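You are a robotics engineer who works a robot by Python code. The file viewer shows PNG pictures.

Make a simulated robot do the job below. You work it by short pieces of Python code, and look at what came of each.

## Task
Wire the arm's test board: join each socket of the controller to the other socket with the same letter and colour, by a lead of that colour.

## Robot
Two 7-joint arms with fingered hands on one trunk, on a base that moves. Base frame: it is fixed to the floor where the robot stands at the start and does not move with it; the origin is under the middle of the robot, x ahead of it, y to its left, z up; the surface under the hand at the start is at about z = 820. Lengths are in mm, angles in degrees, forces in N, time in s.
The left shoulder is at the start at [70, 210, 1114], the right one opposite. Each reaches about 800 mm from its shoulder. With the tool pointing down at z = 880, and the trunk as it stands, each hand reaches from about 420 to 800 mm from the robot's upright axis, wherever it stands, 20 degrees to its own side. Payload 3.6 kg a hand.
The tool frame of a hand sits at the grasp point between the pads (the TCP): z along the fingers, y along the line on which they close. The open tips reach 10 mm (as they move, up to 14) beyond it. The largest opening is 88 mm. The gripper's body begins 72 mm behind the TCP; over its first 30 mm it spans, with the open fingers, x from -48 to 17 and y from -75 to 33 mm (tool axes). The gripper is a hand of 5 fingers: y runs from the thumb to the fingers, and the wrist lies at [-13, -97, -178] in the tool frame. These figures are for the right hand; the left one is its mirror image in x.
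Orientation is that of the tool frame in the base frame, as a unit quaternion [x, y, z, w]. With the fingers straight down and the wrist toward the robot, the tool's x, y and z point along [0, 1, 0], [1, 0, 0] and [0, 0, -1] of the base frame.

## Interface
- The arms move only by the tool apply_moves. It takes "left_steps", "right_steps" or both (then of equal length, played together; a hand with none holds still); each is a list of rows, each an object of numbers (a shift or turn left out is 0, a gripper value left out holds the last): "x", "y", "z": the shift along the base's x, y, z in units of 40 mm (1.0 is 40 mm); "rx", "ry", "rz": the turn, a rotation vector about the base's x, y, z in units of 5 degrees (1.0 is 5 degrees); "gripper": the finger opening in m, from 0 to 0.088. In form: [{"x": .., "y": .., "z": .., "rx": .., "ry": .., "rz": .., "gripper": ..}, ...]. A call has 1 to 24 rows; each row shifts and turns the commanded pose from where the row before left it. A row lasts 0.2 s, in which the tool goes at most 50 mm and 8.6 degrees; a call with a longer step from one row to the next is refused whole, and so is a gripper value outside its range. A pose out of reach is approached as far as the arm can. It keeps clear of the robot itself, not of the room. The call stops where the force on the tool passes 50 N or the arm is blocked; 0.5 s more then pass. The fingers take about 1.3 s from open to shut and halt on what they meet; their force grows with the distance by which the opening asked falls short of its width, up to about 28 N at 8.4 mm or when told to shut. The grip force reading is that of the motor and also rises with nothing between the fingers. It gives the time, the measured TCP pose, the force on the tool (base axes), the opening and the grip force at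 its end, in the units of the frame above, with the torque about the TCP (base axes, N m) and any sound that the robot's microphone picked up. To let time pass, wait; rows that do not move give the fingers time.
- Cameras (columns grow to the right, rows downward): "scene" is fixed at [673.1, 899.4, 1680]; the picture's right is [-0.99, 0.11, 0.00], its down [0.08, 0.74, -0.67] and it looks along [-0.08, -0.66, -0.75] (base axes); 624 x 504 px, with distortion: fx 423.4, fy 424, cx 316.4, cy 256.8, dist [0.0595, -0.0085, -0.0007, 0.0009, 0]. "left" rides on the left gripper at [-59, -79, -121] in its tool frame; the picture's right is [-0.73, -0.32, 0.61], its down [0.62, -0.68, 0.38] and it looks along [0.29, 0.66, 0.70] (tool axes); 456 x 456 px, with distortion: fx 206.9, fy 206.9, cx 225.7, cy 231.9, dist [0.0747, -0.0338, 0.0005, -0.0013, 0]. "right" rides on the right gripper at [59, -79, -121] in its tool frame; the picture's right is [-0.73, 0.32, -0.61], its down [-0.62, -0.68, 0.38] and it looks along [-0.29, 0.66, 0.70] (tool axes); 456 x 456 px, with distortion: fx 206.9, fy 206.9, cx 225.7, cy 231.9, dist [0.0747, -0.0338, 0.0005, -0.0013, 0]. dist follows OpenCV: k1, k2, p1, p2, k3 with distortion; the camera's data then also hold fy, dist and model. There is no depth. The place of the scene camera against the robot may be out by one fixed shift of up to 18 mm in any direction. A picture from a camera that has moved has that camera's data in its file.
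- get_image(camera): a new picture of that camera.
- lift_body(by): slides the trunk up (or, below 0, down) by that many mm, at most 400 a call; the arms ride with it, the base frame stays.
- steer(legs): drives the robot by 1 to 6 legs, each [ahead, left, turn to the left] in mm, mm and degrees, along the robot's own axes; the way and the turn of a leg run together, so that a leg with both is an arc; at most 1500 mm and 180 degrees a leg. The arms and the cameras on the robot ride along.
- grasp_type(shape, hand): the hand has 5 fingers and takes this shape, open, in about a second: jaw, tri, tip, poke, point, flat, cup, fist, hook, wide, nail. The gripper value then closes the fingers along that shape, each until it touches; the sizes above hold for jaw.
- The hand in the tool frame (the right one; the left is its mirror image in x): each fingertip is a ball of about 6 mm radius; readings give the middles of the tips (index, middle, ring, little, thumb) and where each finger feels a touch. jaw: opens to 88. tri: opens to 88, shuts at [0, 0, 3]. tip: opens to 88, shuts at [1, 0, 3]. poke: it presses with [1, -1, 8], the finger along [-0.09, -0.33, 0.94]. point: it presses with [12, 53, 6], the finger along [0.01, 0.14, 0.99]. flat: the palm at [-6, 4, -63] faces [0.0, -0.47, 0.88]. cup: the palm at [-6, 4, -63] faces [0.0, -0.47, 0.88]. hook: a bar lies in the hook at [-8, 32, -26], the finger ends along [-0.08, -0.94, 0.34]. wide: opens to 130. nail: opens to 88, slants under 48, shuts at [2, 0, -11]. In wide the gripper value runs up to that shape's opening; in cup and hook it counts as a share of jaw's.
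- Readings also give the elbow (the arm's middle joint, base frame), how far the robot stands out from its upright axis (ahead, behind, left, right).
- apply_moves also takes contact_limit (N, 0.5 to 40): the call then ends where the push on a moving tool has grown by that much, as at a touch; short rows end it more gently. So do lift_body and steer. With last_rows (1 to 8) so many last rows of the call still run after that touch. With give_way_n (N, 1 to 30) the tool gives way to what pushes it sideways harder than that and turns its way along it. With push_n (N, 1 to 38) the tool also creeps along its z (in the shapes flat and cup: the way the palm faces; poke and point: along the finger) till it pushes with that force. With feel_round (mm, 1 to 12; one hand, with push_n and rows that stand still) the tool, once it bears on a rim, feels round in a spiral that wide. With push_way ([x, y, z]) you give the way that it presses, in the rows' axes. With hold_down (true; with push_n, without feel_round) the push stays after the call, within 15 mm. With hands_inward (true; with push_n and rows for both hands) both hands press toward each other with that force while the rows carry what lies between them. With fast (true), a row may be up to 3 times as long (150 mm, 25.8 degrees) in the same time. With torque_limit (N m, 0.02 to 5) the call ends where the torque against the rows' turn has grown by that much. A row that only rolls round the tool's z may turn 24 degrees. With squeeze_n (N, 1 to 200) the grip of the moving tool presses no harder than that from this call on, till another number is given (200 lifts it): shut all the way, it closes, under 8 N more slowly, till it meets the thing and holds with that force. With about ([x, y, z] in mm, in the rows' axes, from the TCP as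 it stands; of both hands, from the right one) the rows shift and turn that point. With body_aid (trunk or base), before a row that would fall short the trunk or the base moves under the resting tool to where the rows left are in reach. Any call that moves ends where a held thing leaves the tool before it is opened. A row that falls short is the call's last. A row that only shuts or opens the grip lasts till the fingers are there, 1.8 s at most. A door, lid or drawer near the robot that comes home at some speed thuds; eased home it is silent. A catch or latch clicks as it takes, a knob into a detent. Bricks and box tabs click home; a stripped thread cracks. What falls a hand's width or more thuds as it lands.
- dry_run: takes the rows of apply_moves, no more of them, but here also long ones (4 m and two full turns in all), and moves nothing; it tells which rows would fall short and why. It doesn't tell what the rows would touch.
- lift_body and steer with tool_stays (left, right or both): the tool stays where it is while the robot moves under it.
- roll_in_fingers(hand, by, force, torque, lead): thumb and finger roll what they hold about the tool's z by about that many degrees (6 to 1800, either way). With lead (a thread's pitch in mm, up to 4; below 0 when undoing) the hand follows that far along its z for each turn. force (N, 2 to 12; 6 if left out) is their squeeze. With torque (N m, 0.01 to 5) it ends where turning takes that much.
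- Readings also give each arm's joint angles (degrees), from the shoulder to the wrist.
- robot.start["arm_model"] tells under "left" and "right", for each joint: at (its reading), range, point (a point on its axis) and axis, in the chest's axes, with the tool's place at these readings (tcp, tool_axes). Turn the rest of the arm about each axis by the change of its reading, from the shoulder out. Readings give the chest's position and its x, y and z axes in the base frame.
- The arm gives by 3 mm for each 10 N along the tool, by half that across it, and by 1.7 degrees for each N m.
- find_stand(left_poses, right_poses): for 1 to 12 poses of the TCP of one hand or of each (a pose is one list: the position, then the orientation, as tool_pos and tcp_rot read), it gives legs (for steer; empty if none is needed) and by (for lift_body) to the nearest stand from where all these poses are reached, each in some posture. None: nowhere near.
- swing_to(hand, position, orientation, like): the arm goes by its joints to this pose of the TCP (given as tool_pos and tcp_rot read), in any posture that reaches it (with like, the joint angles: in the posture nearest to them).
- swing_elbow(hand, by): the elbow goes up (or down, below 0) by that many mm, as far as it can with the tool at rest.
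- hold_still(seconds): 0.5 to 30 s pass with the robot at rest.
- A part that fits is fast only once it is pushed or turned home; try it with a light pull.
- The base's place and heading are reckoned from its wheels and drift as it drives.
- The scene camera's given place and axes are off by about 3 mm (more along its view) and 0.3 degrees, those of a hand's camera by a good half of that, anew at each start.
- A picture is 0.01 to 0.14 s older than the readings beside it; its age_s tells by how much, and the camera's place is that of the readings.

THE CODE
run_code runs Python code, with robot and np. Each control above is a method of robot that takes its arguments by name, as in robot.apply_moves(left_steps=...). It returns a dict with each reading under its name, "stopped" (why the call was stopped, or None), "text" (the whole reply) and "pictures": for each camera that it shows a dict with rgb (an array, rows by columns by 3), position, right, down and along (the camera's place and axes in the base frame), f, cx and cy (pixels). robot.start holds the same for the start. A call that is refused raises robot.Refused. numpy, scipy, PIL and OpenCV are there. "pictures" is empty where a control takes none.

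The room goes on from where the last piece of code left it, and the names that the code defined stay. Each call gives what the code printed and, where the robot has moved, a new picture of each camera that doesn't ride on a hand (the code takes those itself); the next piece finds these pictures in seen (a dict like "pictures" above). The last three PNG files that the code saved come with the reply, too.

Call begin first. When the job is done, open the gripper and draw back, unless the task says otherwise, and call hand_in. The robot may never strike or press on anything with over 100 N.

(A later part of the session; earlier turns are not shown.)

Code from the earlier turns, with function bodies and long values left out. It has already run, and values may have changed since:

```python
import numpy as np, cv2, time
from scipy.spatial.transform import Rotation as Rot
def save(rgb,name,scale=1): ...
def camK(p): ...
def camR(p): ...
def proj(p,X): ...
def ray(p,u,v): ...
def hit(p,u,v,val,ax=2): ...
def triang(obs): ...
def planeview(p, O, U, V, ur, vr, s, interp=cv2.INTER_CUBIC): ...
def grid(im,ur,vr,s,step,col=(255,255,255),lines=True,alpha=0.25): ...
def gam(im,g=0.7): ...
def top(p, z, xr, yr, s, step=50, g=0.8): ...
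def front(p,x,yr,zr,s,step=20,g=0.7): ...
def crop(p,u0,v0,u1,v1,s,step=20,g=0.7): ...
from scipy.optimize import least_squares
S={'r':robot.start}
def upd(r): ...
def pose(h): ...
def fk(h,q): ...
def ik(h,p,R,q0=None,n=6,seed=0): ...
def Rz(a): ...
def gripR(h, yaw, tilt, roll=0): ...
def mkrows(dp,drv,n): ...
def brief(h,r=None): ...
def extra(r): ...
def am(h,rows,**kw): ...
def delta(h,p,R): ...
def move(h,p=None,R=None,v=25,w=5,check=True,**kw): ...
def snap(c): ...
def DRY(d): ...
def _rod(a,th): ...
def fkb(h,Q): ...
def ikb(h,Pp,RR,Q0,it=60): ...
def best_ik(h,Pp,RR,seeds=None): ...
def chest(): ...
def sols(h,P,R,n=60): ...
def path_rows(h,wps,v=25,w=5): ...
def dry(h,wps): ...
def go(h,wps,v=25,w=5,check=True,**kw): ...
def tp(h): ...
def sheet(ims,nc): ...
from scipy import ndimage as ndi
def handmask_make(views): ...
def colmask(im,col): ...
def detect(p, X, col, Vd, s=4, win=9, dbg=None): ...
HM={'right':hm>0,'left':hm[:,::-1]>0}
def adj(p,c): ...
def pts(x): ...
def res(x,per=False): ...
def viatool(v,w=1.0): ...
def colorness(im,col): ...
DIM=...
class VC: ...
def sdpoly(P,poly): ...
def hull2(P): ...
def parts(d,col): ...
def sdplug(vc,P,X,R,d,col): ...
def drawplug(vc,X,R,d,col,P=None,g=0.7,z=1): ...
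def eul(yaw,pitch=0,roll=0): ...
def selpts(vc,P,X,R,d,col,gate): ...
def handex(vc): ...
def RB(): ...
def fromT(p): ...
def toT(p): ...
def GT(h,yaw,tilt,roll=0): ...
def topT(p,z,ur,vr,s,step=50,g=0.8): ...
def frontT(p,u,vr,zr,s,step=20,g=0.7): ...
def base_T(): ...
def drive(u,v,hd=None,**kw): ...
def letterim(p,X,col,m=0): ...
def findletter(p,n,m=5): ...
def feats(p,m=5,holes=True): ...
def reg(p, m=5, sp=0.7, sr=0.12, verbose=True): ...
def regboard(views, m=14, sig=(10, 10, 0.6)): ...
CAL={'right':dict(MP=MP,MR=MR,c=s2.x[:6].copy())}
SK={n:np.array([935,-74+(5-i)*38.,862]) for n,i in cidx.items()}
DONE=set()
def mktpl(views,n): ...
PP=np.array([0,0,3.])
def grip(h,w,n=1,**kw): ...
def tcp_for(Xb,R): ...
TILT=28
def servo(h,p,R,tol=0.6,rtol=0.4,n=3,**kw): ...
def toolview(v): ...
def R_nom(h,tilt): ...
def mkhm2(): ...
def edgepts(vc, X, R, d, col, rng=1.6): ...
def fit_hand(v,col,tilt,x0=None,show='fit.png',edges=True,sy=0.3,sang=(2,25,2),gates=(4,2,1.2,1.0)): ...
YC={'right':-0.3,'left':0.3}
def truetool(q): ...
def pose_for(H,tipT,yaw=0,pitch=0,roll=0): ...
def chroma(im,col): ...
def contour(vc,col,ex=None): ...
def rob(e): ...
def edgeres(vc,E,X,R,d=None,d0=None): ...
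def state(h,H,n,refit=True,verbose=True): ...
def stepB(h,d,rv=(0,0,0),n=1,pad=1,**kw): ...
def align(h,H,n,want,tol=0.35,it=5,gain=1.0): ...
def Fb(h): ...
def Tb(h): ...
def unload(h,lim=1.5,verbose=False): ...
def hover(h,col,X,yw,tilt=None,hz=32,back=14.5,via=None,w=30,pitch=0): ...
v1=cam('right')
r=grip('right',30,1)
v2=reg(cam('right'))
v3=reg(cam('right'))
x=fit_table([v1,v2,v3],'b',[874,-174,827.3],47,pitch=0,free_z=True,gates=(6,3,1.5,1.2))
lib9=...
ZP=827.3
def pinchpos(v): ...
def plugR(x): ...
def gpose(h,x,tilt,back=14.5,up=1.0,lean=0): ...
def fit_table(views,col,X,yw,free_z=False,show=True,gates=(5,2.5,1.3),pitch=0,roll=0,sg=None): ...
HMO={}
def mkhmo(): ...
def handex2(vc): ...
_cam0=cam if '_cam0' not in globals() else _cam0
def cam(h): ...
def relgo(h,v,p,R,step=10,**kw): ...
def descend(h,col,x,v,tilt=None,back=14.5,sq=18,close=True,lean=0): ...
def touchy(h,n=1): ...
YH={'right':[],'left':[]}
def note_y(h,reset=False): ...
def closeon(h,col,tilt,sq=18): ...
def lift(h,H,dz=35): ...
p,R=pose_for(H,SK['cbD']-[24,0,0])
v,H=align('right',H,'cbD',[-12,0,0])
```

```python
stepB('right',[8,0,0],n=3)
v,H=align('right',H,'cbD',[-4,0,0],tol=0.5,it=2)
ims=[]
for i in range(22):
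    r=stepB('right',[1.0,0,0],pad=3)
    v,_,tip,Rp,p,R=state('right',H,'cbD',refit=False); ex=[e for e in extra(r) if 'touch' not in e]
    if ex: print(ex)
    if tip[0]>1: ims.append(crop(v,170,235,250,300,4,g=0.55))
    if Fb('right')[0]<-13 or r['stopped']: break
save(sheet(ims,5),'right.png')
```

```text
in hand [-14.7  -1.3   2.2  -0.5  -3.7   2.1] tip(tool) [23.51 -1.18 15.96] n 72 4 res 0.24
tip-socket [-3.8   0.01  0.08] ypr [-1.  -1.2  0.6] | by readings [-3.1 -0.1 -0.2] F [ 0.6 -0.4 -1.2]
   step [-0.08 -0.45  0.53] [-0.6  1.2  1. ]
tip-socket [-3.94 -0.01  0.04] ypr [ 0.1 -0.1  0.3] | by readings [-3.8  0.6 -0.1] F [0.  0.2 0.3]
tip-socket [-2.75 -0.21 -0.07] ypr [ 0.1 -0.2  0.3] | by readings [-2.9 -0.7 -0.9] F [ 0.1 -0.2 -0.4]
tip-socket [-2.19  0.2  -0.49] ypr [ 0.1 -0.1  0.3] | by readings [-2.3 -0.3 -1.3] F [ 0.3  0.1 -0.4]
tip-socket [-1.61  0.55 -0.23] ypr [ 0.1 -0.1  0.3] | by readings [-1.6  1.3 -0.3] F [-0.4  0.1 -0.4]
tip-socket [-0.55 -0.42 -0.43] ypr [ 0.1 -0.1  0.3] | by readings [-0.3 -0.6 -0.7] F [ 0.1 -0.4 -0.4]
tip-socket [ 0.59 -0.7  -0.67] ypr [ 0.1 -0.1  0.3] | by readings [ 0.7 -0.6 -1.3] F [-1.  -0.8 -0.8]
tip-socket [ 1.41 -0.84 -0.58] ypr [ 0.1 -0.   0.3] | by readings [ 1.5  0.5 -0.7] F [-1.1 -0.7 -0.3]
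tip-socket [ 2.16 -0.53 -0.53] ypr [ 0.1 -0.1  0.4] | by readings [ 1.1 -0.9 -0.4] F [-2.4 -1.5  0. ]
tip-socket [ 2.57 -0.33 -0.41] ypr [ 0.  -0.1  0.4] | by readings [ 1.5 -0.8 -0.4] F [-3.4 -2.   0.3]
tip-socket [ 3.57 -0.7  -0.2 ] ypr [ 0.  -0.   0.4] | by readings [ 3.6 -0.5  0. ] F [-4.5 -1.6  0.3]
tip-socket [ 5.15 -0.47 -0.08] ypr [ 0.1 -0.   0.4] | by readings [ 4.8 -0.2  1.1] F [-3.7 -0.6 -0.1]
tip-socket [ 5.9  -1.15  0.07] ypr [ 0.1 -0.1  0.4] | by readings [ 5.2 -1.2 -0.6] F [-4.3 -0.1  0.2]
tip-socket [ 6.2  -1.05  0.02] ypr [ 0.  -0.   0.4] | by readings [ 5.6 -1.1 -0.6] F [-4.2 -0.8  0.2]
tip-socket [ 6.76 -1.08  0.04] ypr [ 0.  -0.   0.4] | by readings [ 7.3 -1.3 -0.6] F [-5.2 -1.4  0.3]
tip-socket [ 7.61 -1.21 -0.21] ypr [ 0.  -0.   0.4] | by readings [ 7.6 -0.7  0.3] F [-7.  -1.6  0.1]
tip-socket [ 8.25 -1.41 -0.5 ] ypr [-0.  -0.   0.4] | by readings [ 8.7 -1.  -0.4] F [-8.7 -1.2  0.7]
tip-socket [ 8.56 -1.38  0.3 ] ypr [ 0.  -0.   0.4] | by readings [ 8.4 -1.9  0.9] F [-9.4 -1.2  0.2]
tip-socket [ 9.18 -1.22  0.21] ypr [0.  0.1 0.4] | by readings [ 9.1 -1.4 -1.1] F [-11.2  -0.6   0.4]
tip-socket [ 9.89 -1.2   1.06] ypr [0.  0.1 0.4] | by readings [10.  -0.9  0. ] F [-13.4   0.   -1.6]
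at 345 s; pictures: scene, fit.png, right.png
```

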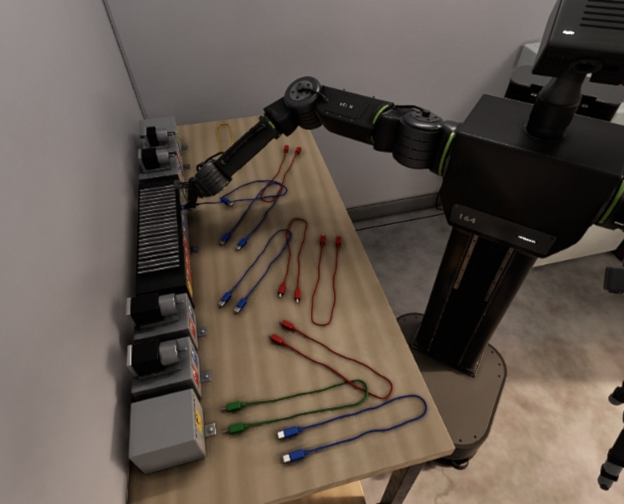

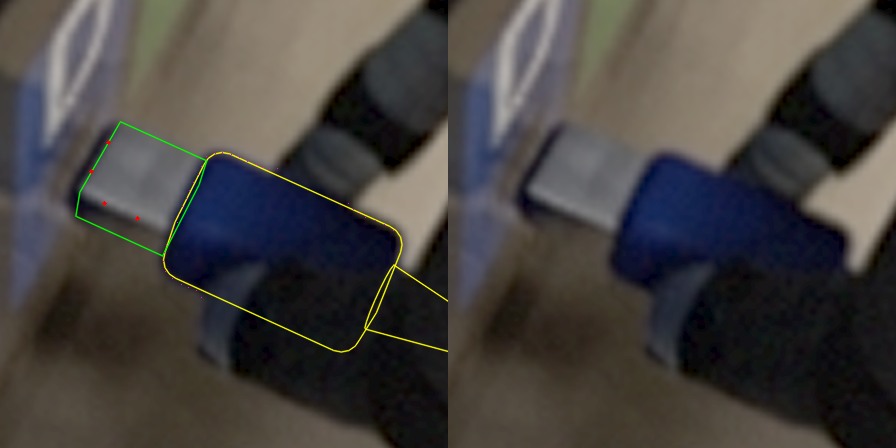

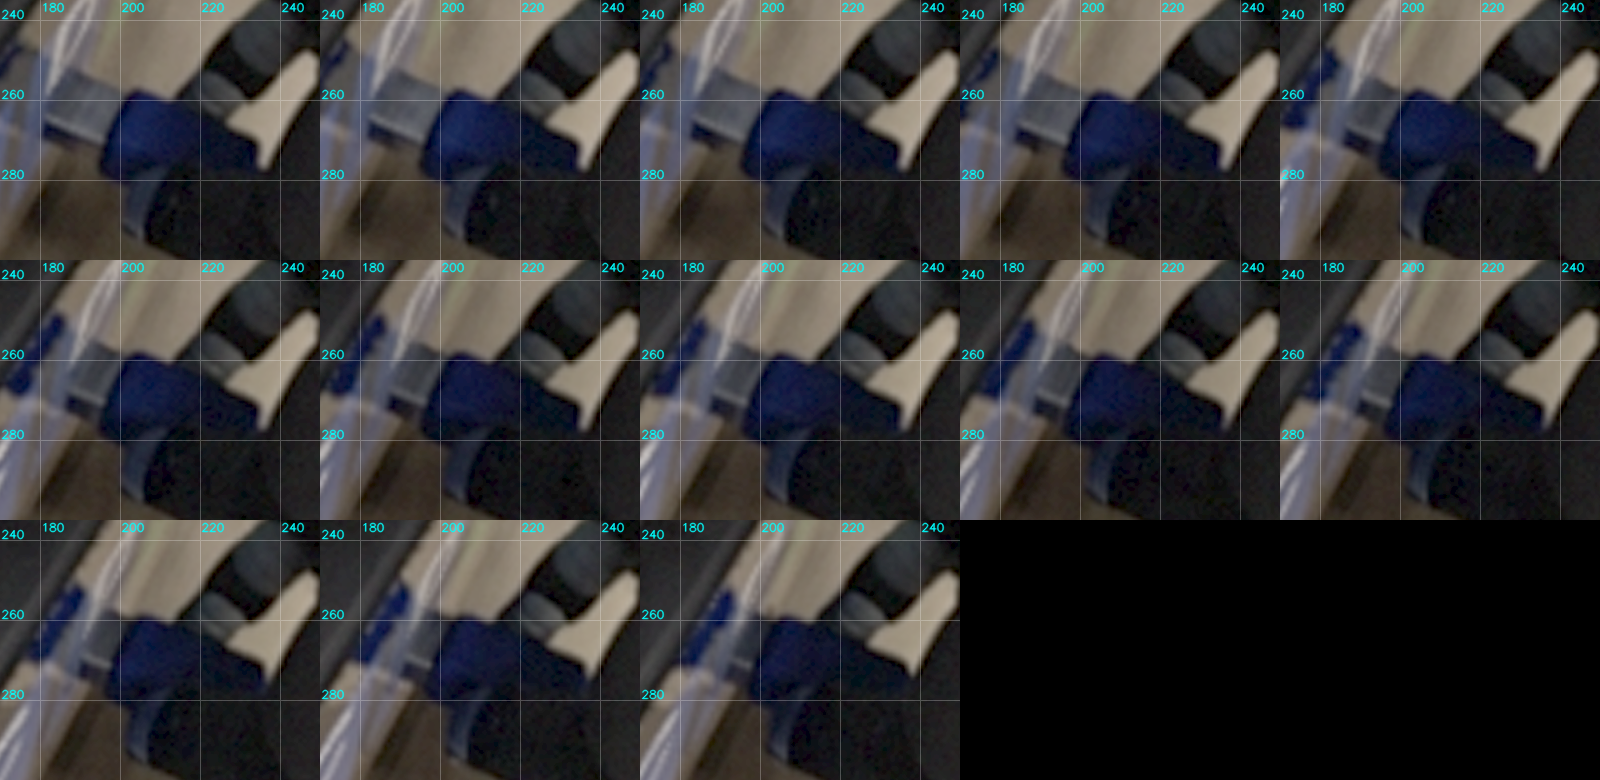

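```python
def gapview(v,n,s=14,g=0.55):
    X=SK[n]
    return topT(v,X[2]+5.5,(895,945),(X[1]-14,X[1]+14),s,5,g=g)
def gap(v,n):
    X=SK[n]; us=np.arange(905,940,0.1)
    Pn=np.array([[fromT([u,X[1]+dv,X[2]+5.0]) for u in us] for dv in np.linspace(-3,3,7)])
    uv=proj(v,Pn).astype(np.float32)
    im=cv2.remap(v['rgb'].astype(np.float32),uv[...,0],uv[...,1],cv2.INTER_CUBIC).mean(0)
    c=ndi.gaussian_filter1d(colorness(im[None],n[1])[0],3); g=np.gradient(c)
    ok=(us>918)&(us<936); k=np.where(ok,g,1).argmin()
    return round(float(935-us[k]),1)
print(gap(v,'cbD'))
ims=[gapview(v,'cbD')]
for i in range(3):
    r=stepB('right',[1.0,0,0],pad=3)
    v,_,tip,Rp,p,R=state('right',H,'cbD',refit=False);print(gap(v,'cbD'),Tb('right'),extra(r)); ims.append(gapview(v,'cbD'))
    if Fb('right')[0]<-16: break
save(sheet(ims,4),'right.png')
```

```text
4.4
tip-socket [10.17 -1.39  0.87] ypr [0.  0.1 0.4] | by readings [10.3 -1.2 -0.1] F [-14.9  -0.1  -1.1]
4.4 [0.04 0.06 0.05] ['right_touch: [[0.7, 6.1, 2.6], -, -, -, [0.2, -9.1, 3.5]]']
tip-socket [13.33 -0.96 -1.19] ypr [0.2 0.1 0.3] | by readings [13.5 -0.3 -1.6] F [-11.4   1.1  -1.8]
-0.4 [-0.01  0.03  0.04] ['right_touch: [[1.2, 6.1, 3.2], -, -, -, [1.6, -9.6, 3.0]]', 'heard: snap']
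tip-socket [13.55 -1.   -1.46] ypr [0.2 0.1 0.3] | by readings [13.7 -0.3 -1.9] F [-12.2   1.4  -0.9]
-0.5 [-0.02  0.02  0.07] ['right_touch: [[1.0, 6.2, 2.6], -, -, -, [0.5, -8.5, 3.6]]']
at 351 s; pictures: scene, right.png
```

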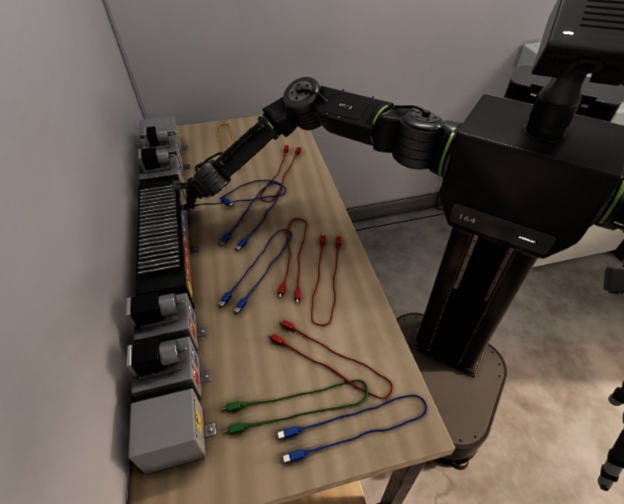

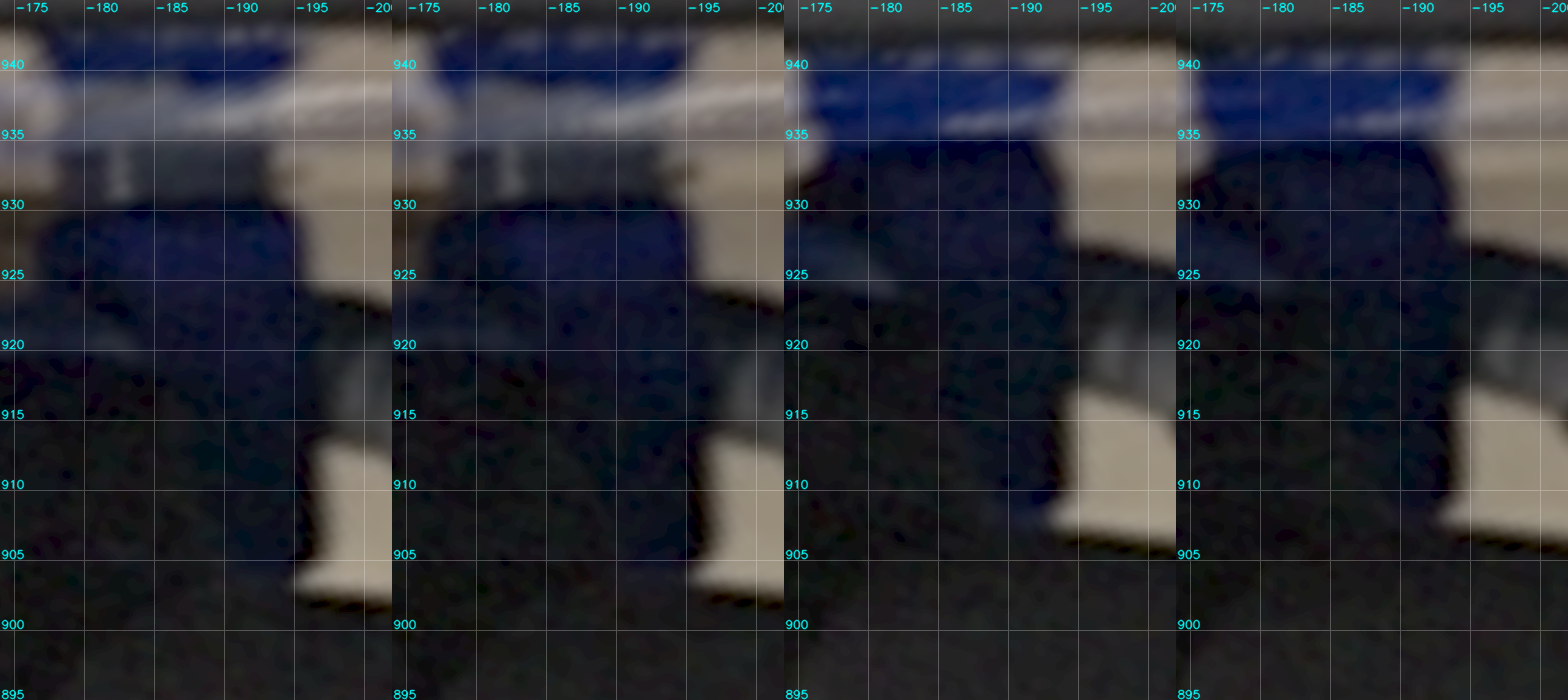

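```python
def release(h,n,w=25):
    unload(h,lim=2.5)
    r=grip(h,w,1,squeeze_n=200); am(h,[{}])
    stepB(h,[-6,0,14],n=2,pad=0); stepB(h,[-10,0,10],n=2)
    v=reg(cam(h),verbose=False); print('released; gap',gap(v,n),extra(S['r']))
    save(np.hstack([gapview(v,n,s=10),crop(v,*((110,210,240,335) if h=='right' else (212,210,342,335)),4)[:500]]),'rel.png')
    return v
v=release('right','cbD'); DONE.add('cbD')
grip('right',30)
go('right',[(fromT([800,-230,905]),GT('right',30,TILT))])
v=reg(cam('right'));save(gam(v['rgb'],0.7),'cam.png',2)
save(topT(v,827.5,(660,940),(-330,-30),3,20),'a.png')
```

```text
released; gap -0.7 []
reg n=9 rms 0.10 dpos [ 0.4   0.09 -0.16] drot [ 0.02  0.05 -0.09]
at 362 s; pictures: scene, rel.png, cam.png, a.png
```

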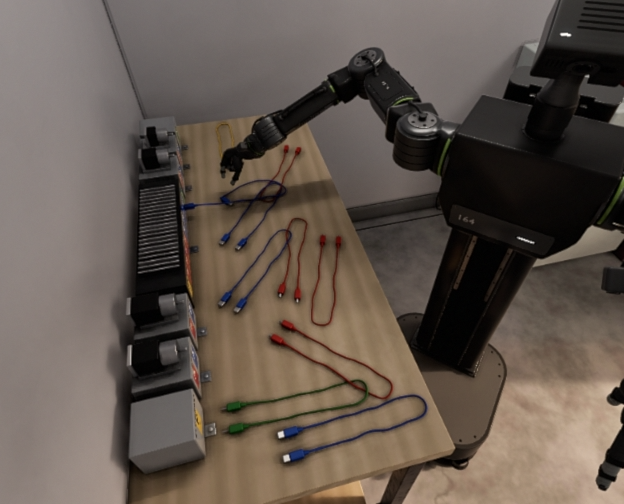

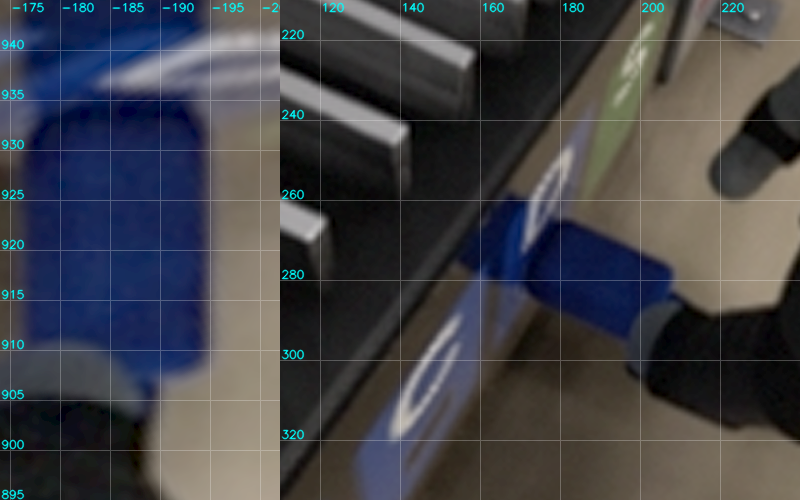

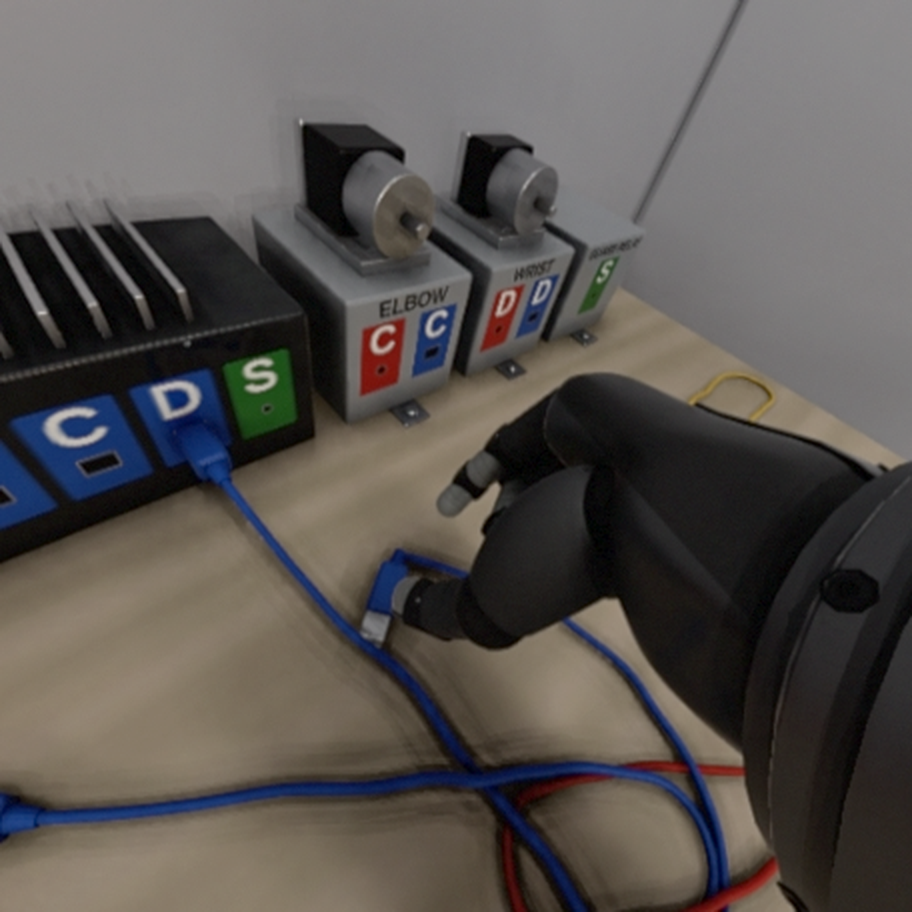

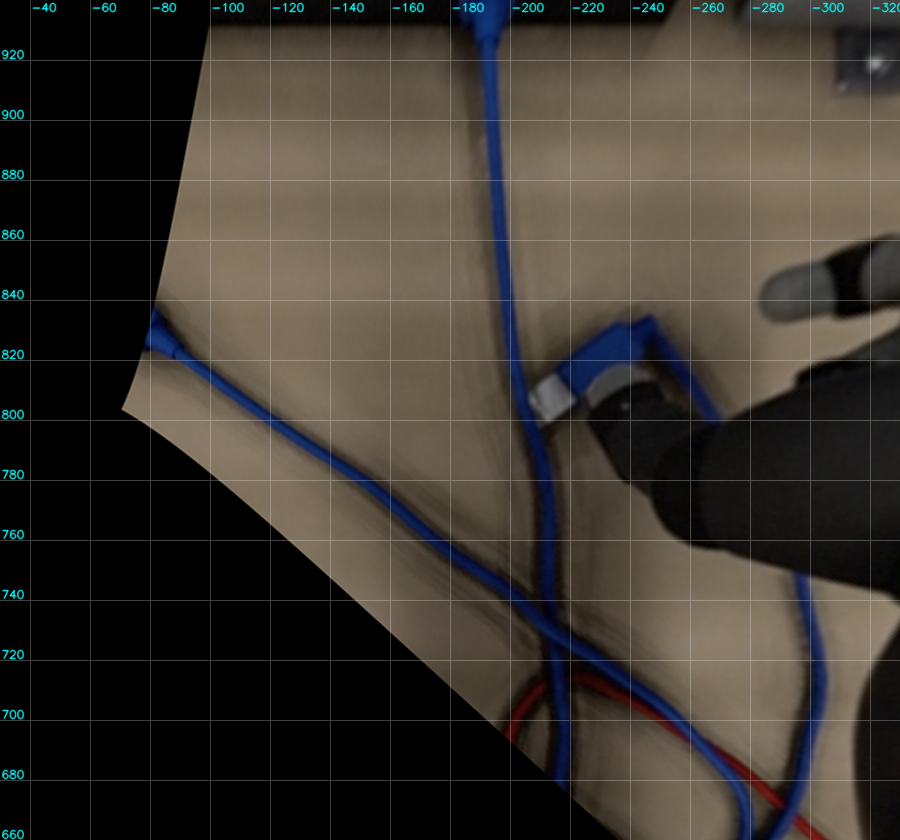

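```python
stepB('right',[0,0,40],n=3)
drive(200,-30)
print(tp('right'),brief('right'))
va=cam('right')
go('right',[(fromT([830,-400,890]),GT('right',40,TILT))]);am('right',[{}]);vb=cam('right')
go('right',[(fromT([830,-500,890]),GT('right',40,TILT))]);am('right',[{}]);vc_=cam('right')
vs=regboard([va,vb,vc_])
for n in ['urD','ubD','ugS']:
    for v in vs[1:]:
        d=detect(v,fromT(SK[n]),n[1],RB()[:,1]); print(n,d and (d['off'].round(2),round(d['area'])))
save(sheet([gam(v['rgb'],0.7) for v in vs],3),'cam.png',1.3)
```

```text
base [196.9 -28.5  44.4] None []
[ 791.  -467.9  946.1] right pos [850.6, -355.1, 946.1] F [-0.8, -0.2, -0.4] w 27.2 gf 0.1 q [82, 142, -105, 106, 48, -39, 104]
board shift [ 0.16 -2.38 -0.04] n [5, 9, 6] rms 0.14 view corr [[0.1, -0.2, 0.3], [0.1, 0.5, 0.2], [-0.3, -0.1, -0.2]]
urD (array([-0.27,  0.14]), 37)
urD (array([ 0.06, -0.  ]), 38)
ubD (array([0.05, 0.09]), 118)
ubD (array([0.34, 0.09]), 114)
ugS None
ugS (array([-0.25,  0.23]), 17)
at 373 s; pictures: scene, cam.png
```

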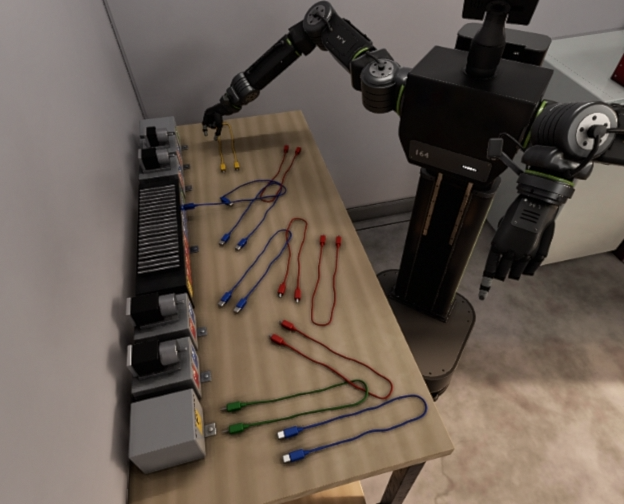

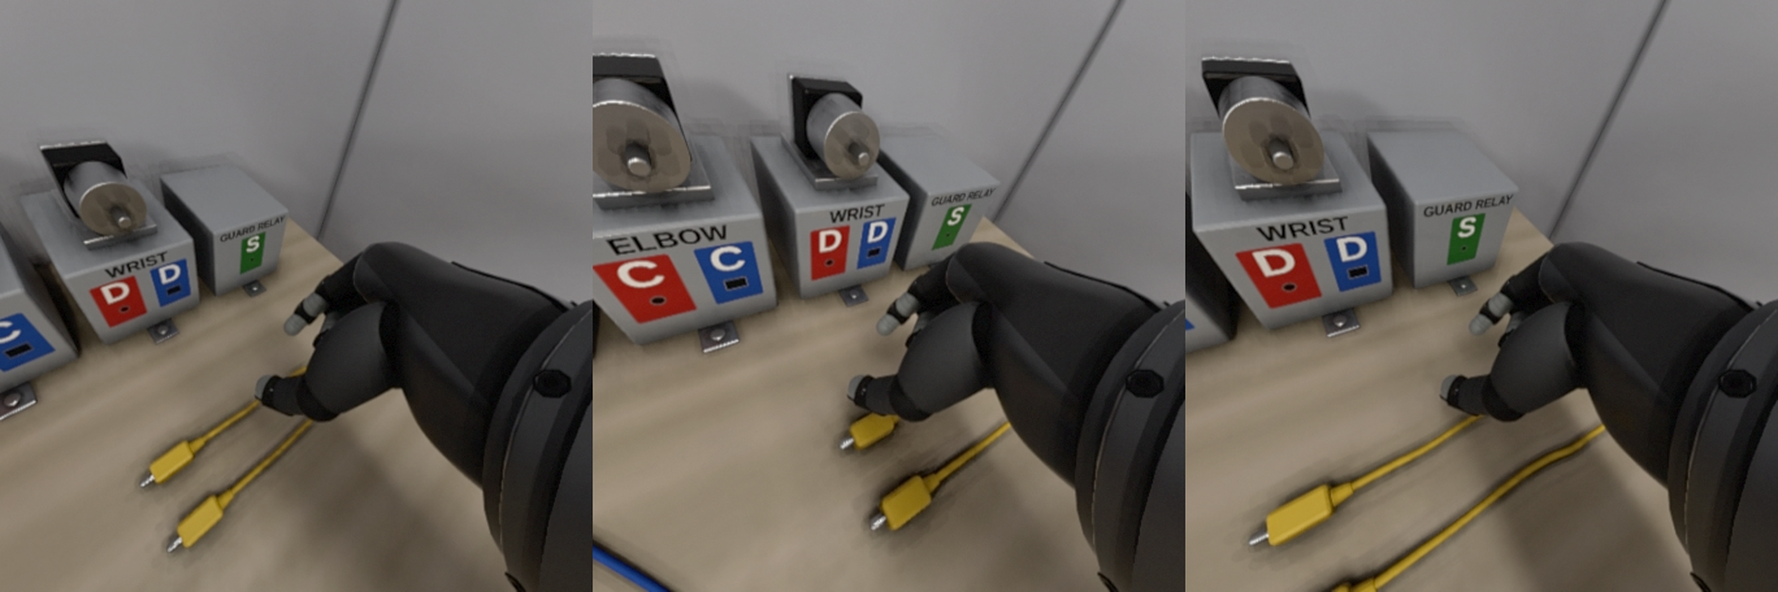

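```python
for n in ['urD','ubD']: mktpl(vs[1:],n)
mktpl(vs[2:],'ugS')
VY=vs
def look(h,col,X,yw,tilt=None,via=None,hz=40,dy=35,pitch=0,roll=0,z=None):
    # two views of a lying plug; ends in the second, behind the plug
    tilt=TILT if tilt is None else tilt
    X=np.array([X[0],X[1],ZP if z is None else z],float); sgn=1 if h=='right' else -1
    if abs(S['r'][h+'_gripper_width']-30)>3: grip(h,30,squeeze_n=200)
    vs=[]
    for k,(dyw,off) in enumerate([(-sgn*dy,[-35,-sgn*20,0]),(0,[-45,0,0])]):
        R=GT(h,yw+dyw,tilt); P=X+Rz(yw)@np.array(off,float)+[0,0,hz]
        if k==0 and P[0]>885: P[0]=885
        go(h,((via or []) if k==0 else [])+[(tcp_for(fromT(P),R),R)],v=20); am(h,[{}]); vs.append(cam(h))
    save(sheet([gam(v['rgb'],0.7) for v in vs],2),'cam.png',1.6)
    x=fit_table(vs[1:],col,X,yw,gates=(10,6,3),show=False,pitch=pitch,roll=roll)
    if x is None: return vs,None
    x=fit_table(vs,col,x[:3],x[3],free_z=True,gates=(4,2,1.2),pitch=pitch,roll=roll)
    return vs,x
vs,x=look('right','b',[811,-221],122,via=[(fromT([810,-350,900]),GT('right',60,TILT))]);print(brief('right'))
```

```text
urD [-0.27  0.14] 37
urD [ 0.06 -0.  ] 38
ubD [0.05 0.09] 118
ubD [0.34 0.09] 114
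ugS [-0.25  0.23] 17
plug [ 810.5 -216.1  827.3  126.5    0.     0. ] n [198] res 0.22
plug [ 810.4 -216.6  828.5  127.7   -3.2   -3.7] n [167, 197] res 0.24
right pos [863.9, -146.5, 868.6] F [-0.03, -0.24, 0.47] w 27.2 gf 0.1 q [14, 106, -78, 76, 26, 46, 98]
at 382 s; pictures: scene, cam.png, tab.png
```

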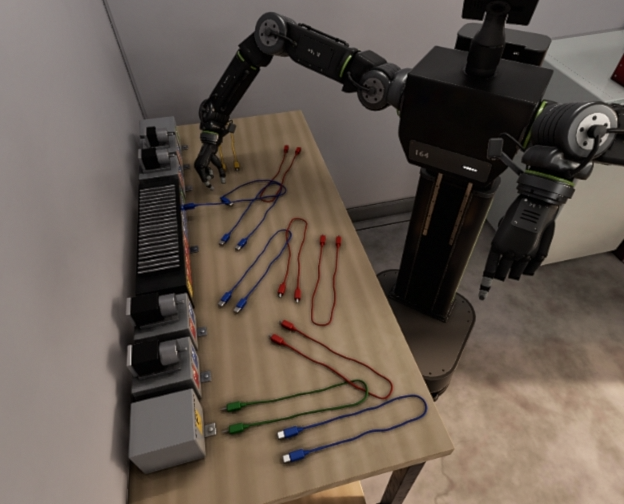

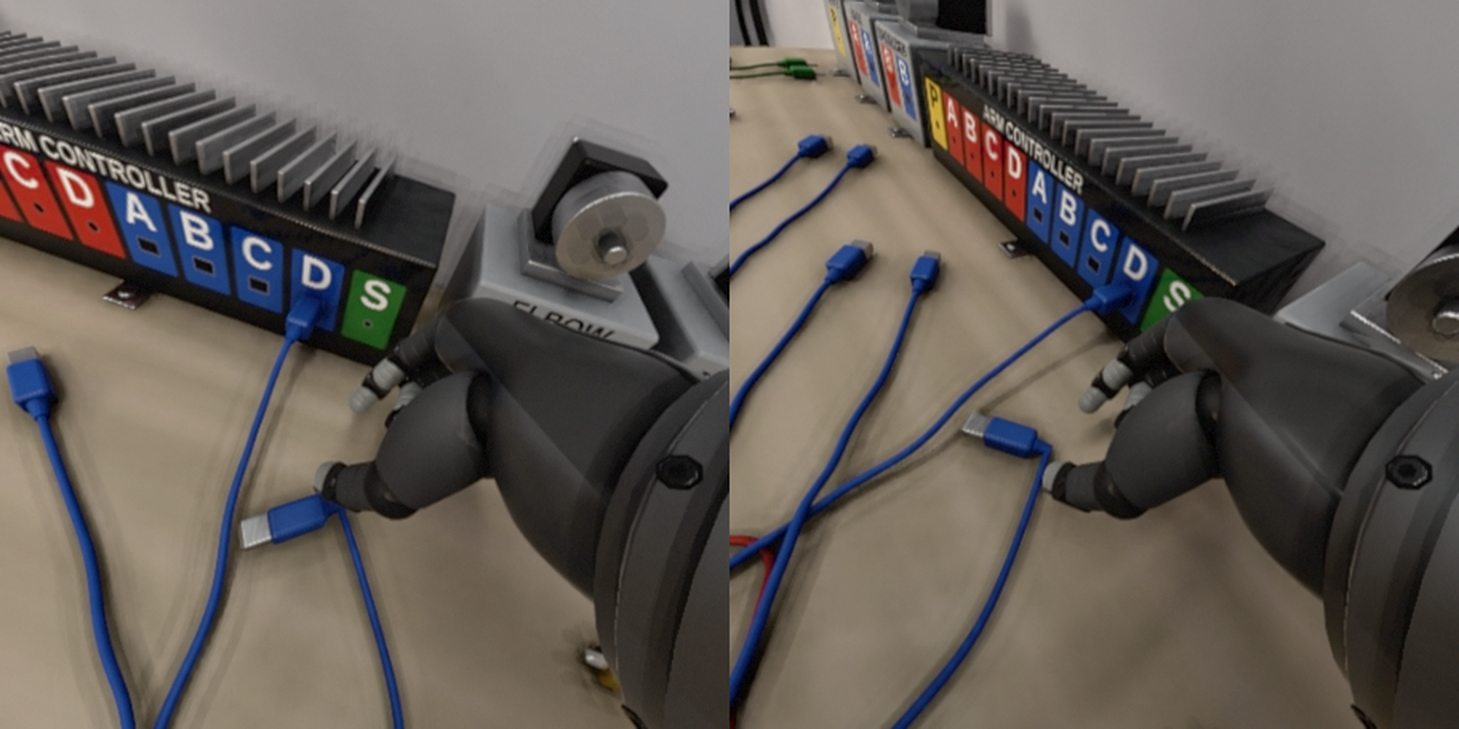

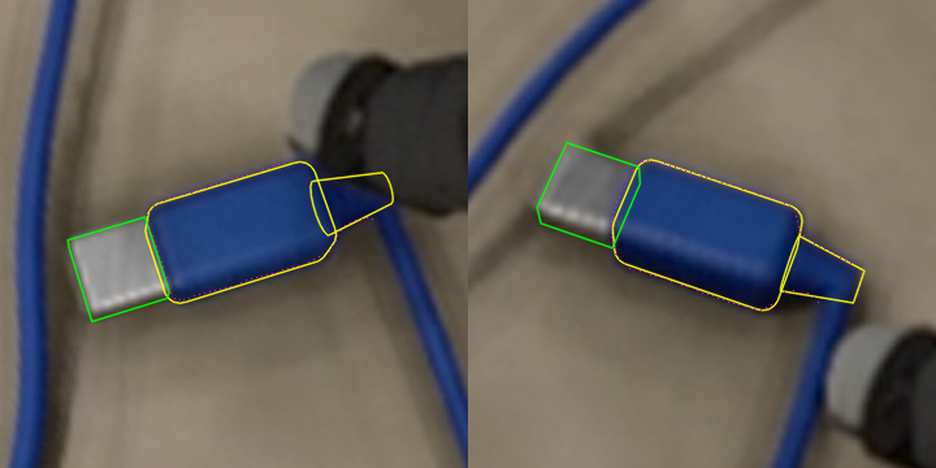

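```python
HS=np.array([[0,21,3,7],[0,-21,3,7],[2,35,-22,9],[5,45,-45,10],[5,40,-72,13],[-12,45,-35,10],[-26,44,-38,10],[-39,40,-45,10],[-38,30,-75,13],[-15,35,-75,14],
 [-10,15,-33,9],[-24,12,-37,9],[-36,10,-44,9],[-3,-35,-25,11],[-3,-45,-60,16],[-15,-5,-100,32],[-13,-45,-125,38],[-13,-75,-155,42],[-13,-97,-178,48],[59,-79,-121,24]],float)
def clear(h,p,R):
    Hh=HS.copy()
    if h=='left': Hh[:,0]*=-1
    W=np.array([toT(p+R@q[:3]) for q in Hh]); r=Hh[:,3]
    d=[]
    for u0,z1,v0,v1 in [(935,925,-605,495),(940,942,-240,130),(928,1000,-475,-290),(928,1000,180,365),(1050,3000,-3000,3000),(400,820,-710,600)]:
        du=np.maximum(u0-W[:,0],0);dz=np.maximum(W[:,2]-z1,0);dv=np.maximum(np.maximum(v0-W[:,1],W[:,1]-v1),0)
        dd=np.sqrt(du**2+dz**2+dv**2)-r
        if z1==820: dd[:2]=99
        d.append(dd.min())
    d.append((W[:,1]-r+815).min())
    return np.array(d)
_go0=go
def go(h,wps,v=25,w=5,check=True,margin=3,**kw):
    p0,R0=pose(h); c0=clear(h,p0,R0)
    for row in path_rows(h,wps,10,4):
        p0=p0+40*np.array([row['x'],row['y'],row['z']]); R0=Rot.from_rotvec(np.radians(5*np.array([row['rx'],row['ry'],row['rz']]))).as_matrix()@R0
        c=clear(h,p0,R0)
        if ((c<margin)&(c<c0-1)).any(): raise RuntimeError('clearance %s at %s'%(c.round(),toT(p0).round()))
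    return _go0(h,wps,v,w,check,**kw)
print(clear('right',*pose('right')))
x[2]=827.6;x[4]=-1;x[5]=0
print(clear('right',*gpose('right',x,TILT)))
H=descend('right','b',x,vs[1])
H=lift('right',H,40)
```

```text
[ 26.01  47.01  19.01 424.02 141.01  58.17 373.64]
[ 35.53  44.72  34.97 390.3  150.53  20.38 401.17]
plug [ 809.9 -215.9  827.6  127.8   -1.    -0. ] n [99] res 0.10
down [ 819.8 -228.   831. ] err [-0.3 -0.2 -0. ] [ 1.   0.8 -0.1] w 27.4
right pos [844.9, -115.9, 831.1] F [0.11, -0.05, -0.06] w 6.3 gf 17.8 q [13, 100, -75, 76, 22, 44, 96] ['right_touch: [[0.3, 5.8, 3.8], -, -, -, [-0.4, -8.9, 2.1]]']
in hand [-13.2  -1.5   2.1   3.    1.   -0.9] tip(tool) [20.88 -2.79 17.04] n 63 6 res 0.19
[ 818.4 -229.1  870.2] [-0.6  0.1 -0.1] gf 17.7 ['right_touch: [[0.7, 5.8, 4.2], -, -, -, [0.9, -9.0, 2.0]]']
in hand [-13.5  -1.5   1.9   0.3   1.8  -0.3] tip(tool) [21.18 -1.66 17.39] n 74 7 res 0.16
at 395 s; pictures: scene, pre.png, fit.png
```

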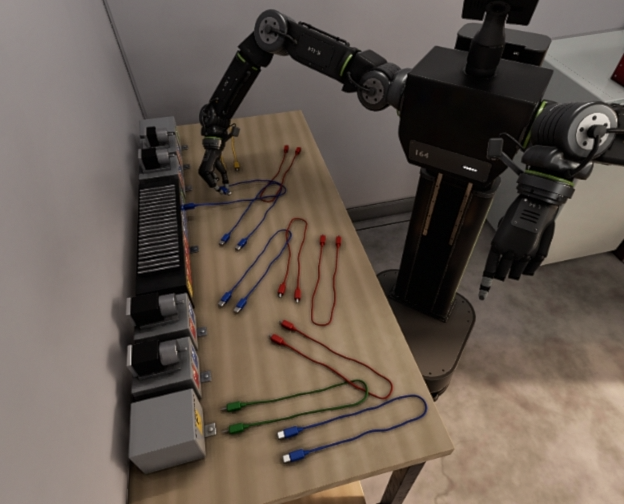

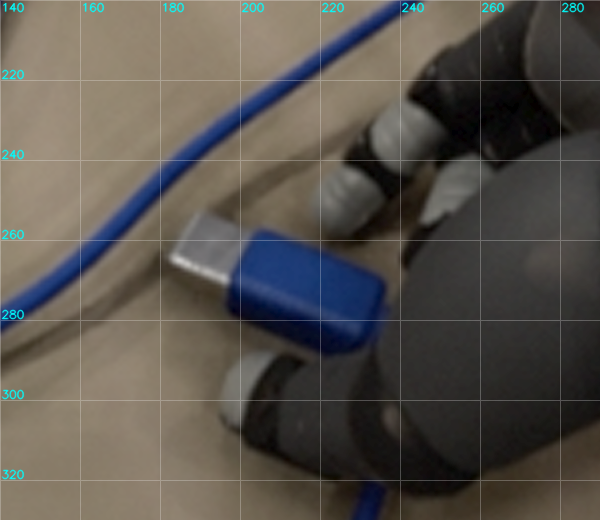

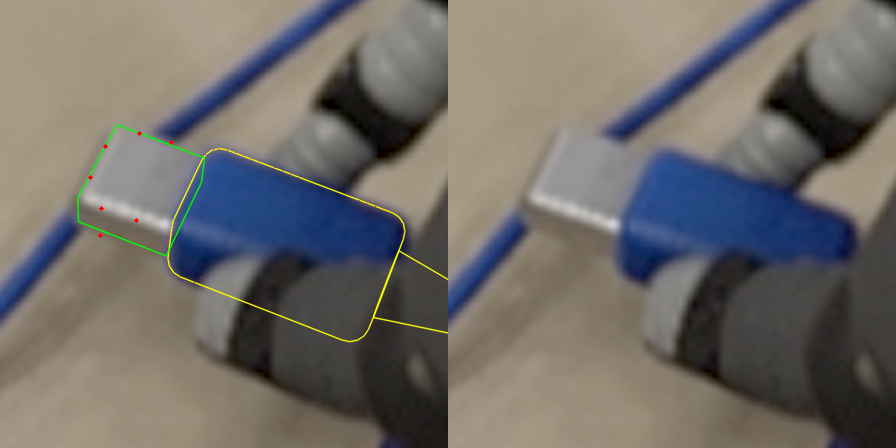

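```python
n='ubD'
p,R=pose_for(H,SK[n]-[26,0,0])
go('right',[(fromT([800,-300,890]),GT('right',70,TILT)),(fromT([770,-490,890]),GT('right',0,TILT)),(fromT([850,-475,875]),R),(p,R)],v=18,w=4,contact_limit=4)
am('right',[{}]);note_y('right');print(brief('right'),extra(S['r']),clear('right',*pose_for(H,SK[n]+[13,0,0])))
v,H=align('right',H,n,[-12,-0.6,0],tol=0.6,it=3)
save(gam(v['rgb'],0.7),'cam.png',2)
```

```text
['right_touch: [[0.9, 7.1, 4.1], -, -, -, [1.2, -8.4, 2.8]]']
['right_touch: [[2.7, 5.9, 4.0], -, -, -, [2.1, -9.4, 3.4]]']
right pos [943.1, -340.0, 867.1] F [0.39, -0.5, 0.07] w 5.7 gf 17.6 q [101, 115, -125, 84, 35, -61, 141] ['right_touch: [[2.6, 5.7, 4.0], -, -, -, [2.3, -8.5, 3.3]]'] [  5.44 134.24  -8.31 508.21 113.64  55.91 297.35]
in hand [-14.2  -1.5   1.8  -4.8  -1.9   2. ] tip(tool) [22.84  0.62 16.09] n 72 5 res 0.25
tip-socket [-22.92  -3.23   1.26] ypr [-5.1 -3.7  2.2] | by readings [-22.6  -3.6   2.5] F [ 0.3 -0.6  0.1]
   step [11.19  0.33  0.59] [-2.   3.8  5. ]
tip-socket [-12.39  -1.35   0.32] ypr [-0.4 -0.1  0.2] | by readings [-12.1  -1.5   0.7] F [ 0.6 -0.3 -0.5]
   step [ 0.39  0.75 -0.32] [-0.  0.  0.]
tip-socket [-12.16  -1.33   0.05] ypr [-0.4 -0.1  0.2] | by readings [-12.   -1.5   0.7] F [ 0.1  0.2 -0.8]
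   step [ 0.16  0.73 -0.05] [-0.  0.  0.]
tip-socket [-11.32   0.85  -0.19] ypr [-0.4 -0.1  0.2] | by readings [-12.9   0.3  -0.5] F [-0.2  0.9  0.5]
at 419 s; pictures: scene, fit.png, cam.png
```

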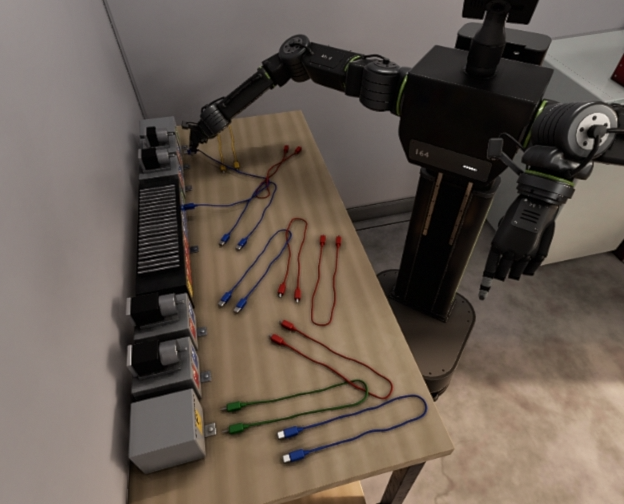

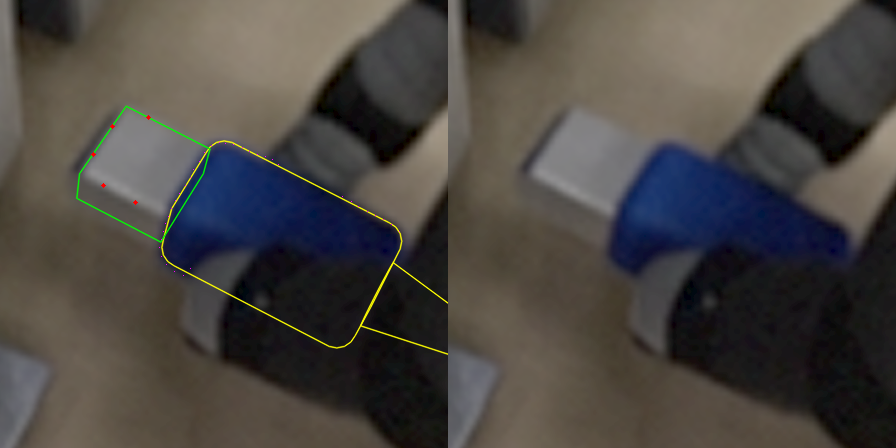

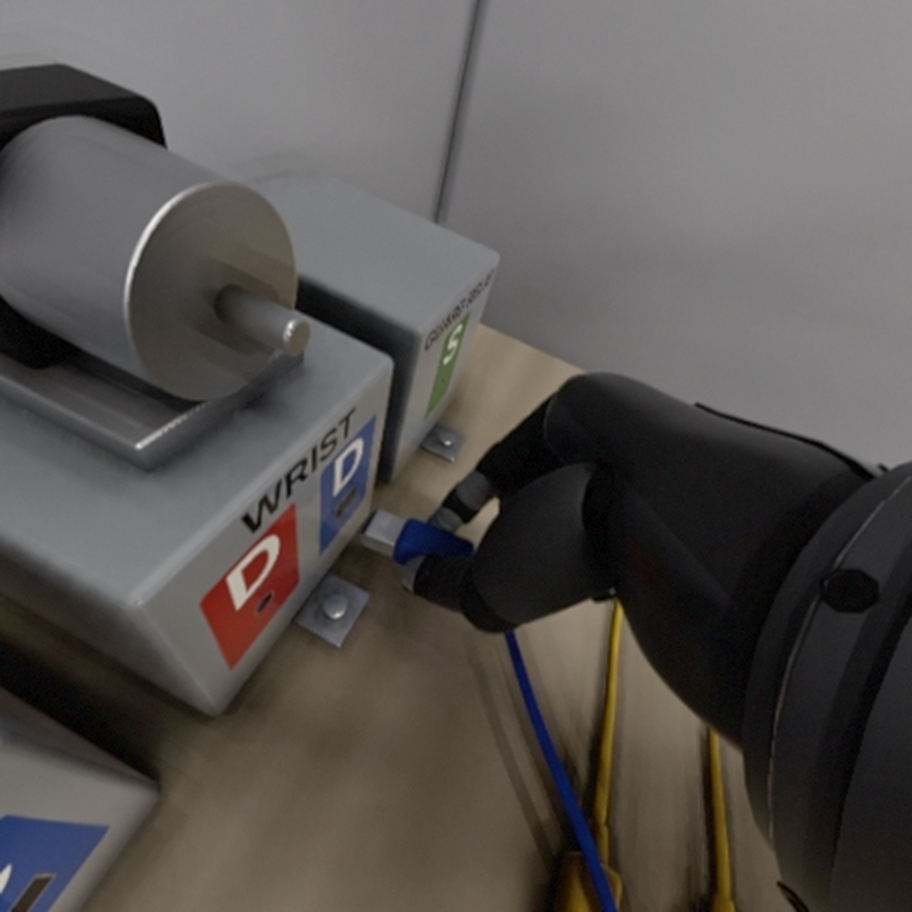

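```python
X,e=triang([(v,147.5,168),(VY[2],75,121.5),(VY[1],207.5,121.5)]);print('shaft tip',toT(X),e)
X,e=triang([(v,100,91),(VY[2],66,85),(VY[1],203,85)]);print('gear top',toT(X),e)
pp,RR=pose_for(H,SK[n]+[13,0,0]);print('camera at the end',toT(pp+RR@CAL['right']['MP']))
def snapped(r): return 'snap' in r['text']
def insert(h,H,n,aim=(-0.6,0),fmax=18.5,pre=True):
    sg=1 if h=='right' else -1
    if pre:
        v,_,tip,*_=state(h,H,n,refit=False,verbose=False)
        stepB(h,[-4-tip[0],aim[0]-tip[1],aim[1]-tip[2]],n=3)
        v,H=align(h,H,n,[-4,*aim],tol=0.6,it=3)
    ok=False; tip=np.array([-4.,0,0]); Lt=DIM[H['col']]['Lt']
    for i in range(30):
        F=Fb(h); d=np.array([1.5,0,0])
        if F[0]<-1.5: d[1:]=np.clip(F[1:]*0.3,-0.7,0.7)*(np.abs(F[1:])>0.7)
        r=stepB(h,d,pad=2); ok=snapped(r)
        v,_,tip,*_=state(h,H,n,refit=False,verbose=False); y,t=touchy(h); F=Fb(h)
        print('  tip',tip.round(1),'F',F,'T',Tb(h),'x',t and (t[0][0],t[4][0]),'SNAP' if ok else '',r['stopped'] or '')
        if ok or r['stopped']: break
        if F[0]<-fmax or (t and abs(t[0][0]-t[4][0])>4.5): print('force limit');break
        if tip[0]<2.5 and F[0]<-6.5: print('on the rim');break
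    save(crop(v,*((150,220,260,310) if h=='right' else (192,220,302,310)),6,g=0.55),'ins.png')
    return ok,H,v
```

```text
shaft tip [ 936.99 -438.99  945.23] [array([-0.97, -1.09]), array([-0.4,  0.9]), array([ 0.55, -0.07])]
gear top [ 955.32 -441.6   962.83] [array([1.65, 5.06]), array([-1.91, -6.43]), array([0.15, 2.86])]
camera at the end [ 913.89 -380.3   997.98]
at 419 s; pictures: none, as the robot has not moved
```

```python
import inspect
def clear(h,p,R):
    Hh=HS.copy()
    if h=='left': Hh[:,0]*=-1
    W=np.array([toT(p+R@q[:3]) for q in Hh]); r=Hh[:,3]
    d=[]
    for u0,z1,v0,v1 in [(935,925,-605,495),(940,942,-240,130),(936,975,-475,-290),(936,975,180,365),(1050,3000,-3000,3000),(400,820,-710,600)]:
        du=np.maximum(u0-W[:,0],0);dz=np.maximum(W[:,2]-z1,0);dv=np.maximum(np.maximum(v0-W[:,1],W[:,1]-v1),0)
        dd=np.sqrt(du**2+dz**2+dv**2)-r
        if z1==820: dd[:2]=99
        d.append(dd.min())
    d.append((W[:,1]-r+815).min())
    return np.array(d)
ok,H,v=insert('right',H,n)
```

```text
in hand [-13.2  -1.6   2.4   1.   -2.8   2.5] tip(tool) [21.78 -2.11 15.79] n 84 6 res 0.22
tip-socket [-5.6   2.18  0.03] ypr [ 5.4 -0.7  0.8] | by readings [-5.4  3.2  0.4] F [ 0.4 -0.2  0.1]
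   step [ 1.4  -0.22  0.33] [-0.9  0.7 -5.4]
tip-socket [-3.98 -1.02  0.89] ypr [ 0.2  0.2 -0.1] | by readings [-3.8 -0.4  0.9] F [-0.2 -0.9  0.2]
   step [-0.02  0.42 -0.89] [ 0. -0. -0.]
tip-socket [-3.58 -0.59 -0.1 ] ypr [ 0.1  0.1 -0.1] | by readings [-3.   0.9  0.8] F [-0.2  0.  -0.9]
  tip [-2.  -0.7 -0.9] F [-0.4  0.5 -0.3] T [ 0.01  0.04 -0.02] x (0.7, 1.4)  
  tip [ 0.1 -0.7 -0.9] F [ 0.2  0.1 -0.5] T [ 0.01 -0.03 -0.02] x (1.5, 1.1)  
  tip [ 1.  -0.8 -0.6] F [-0.9 -0.5 -0. ] T [0.01 0.01 0.  ] x (0.8, 1.1)  
  tip [ 1.9 -0.9 -1. ] F [-1.9  0.1 -0.4] T [-0.02  0.01  0.  ] x (1.8, 2.1)  
  tip [ 2.9 -0.8  0.9] F [-3.2 -0.1  0.3] T [-0.01  0.03 -0.02] x (1.2, 0.0)  
  tip [ 4.  -0.6  1.2] F [-4.6 -0.1  0.2] T [-0.02 -0.01 -0.02] x (2.0, 0.1)  
  tip [ 5.8 -0.3  0.9] F [-4.1 -0.6 -0.2] T [ 0.01  0.01 -0.03] x (0.9, 0.2)  
  tip [ 6.5 -0.8  0.7] F [-5.5  0.1 -0.9] T [0.   0.02 0.  ] x (1.2, -0.4)  
  tip [ 6.8 -0.9  0.9] F [-7.8  0.5 -0.6] T [-0.01  0.   -0.03] x (0.8, -0.7)  
  tip [ 7.9 -1.1  1.2] F [-8.5 -0.6 -0.3] T [0.   0.02 0.  ] x (1.3, -1.1)  
  tip [ 8.5 -1.6  0.7] F [-11.2   0.6  -1.8] T [0.01 0.04 0.04] x (1.6, -1.1)  
  tip [ 8.8 -1.5  0.9] F [-13.2  -0.1  -2.1] T [-0.02  0.05  0.01] x (-0.7, -0.7)  
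  tip [ 9.7 -1.1  0.1] F [-13.8  -0.5  -0.4] T [ 0.04  0.04 -0.01] x (-0.1, 0.3)  
no features
  tip [12.3 -0.7  0.1] F [-15.6   1.9  -1.4] T [-0.03  0.07  0.01] x (0.0, -0.2)  
no features
  tip [12.7 -1.8  0.1] F [-16.7   3.   -1.9] T [0.01 0.03 0.04] x (-0.2, 0.2)  
no features
  tip [14.6 -1.1 -0.2] F [-14.6  -0.5   1.1] T [ 0.04  0.07 -0.08] x (1.0, -3.2)  
no features
  tip [16.  -0.3 -0.4] F [-15.2  -1.5   0.2] T [ 0.02  0.09 -0.04] x (-0.1, -2.9) SNAP
at 446 s; pictures: scene, fit.png, ins.png
```

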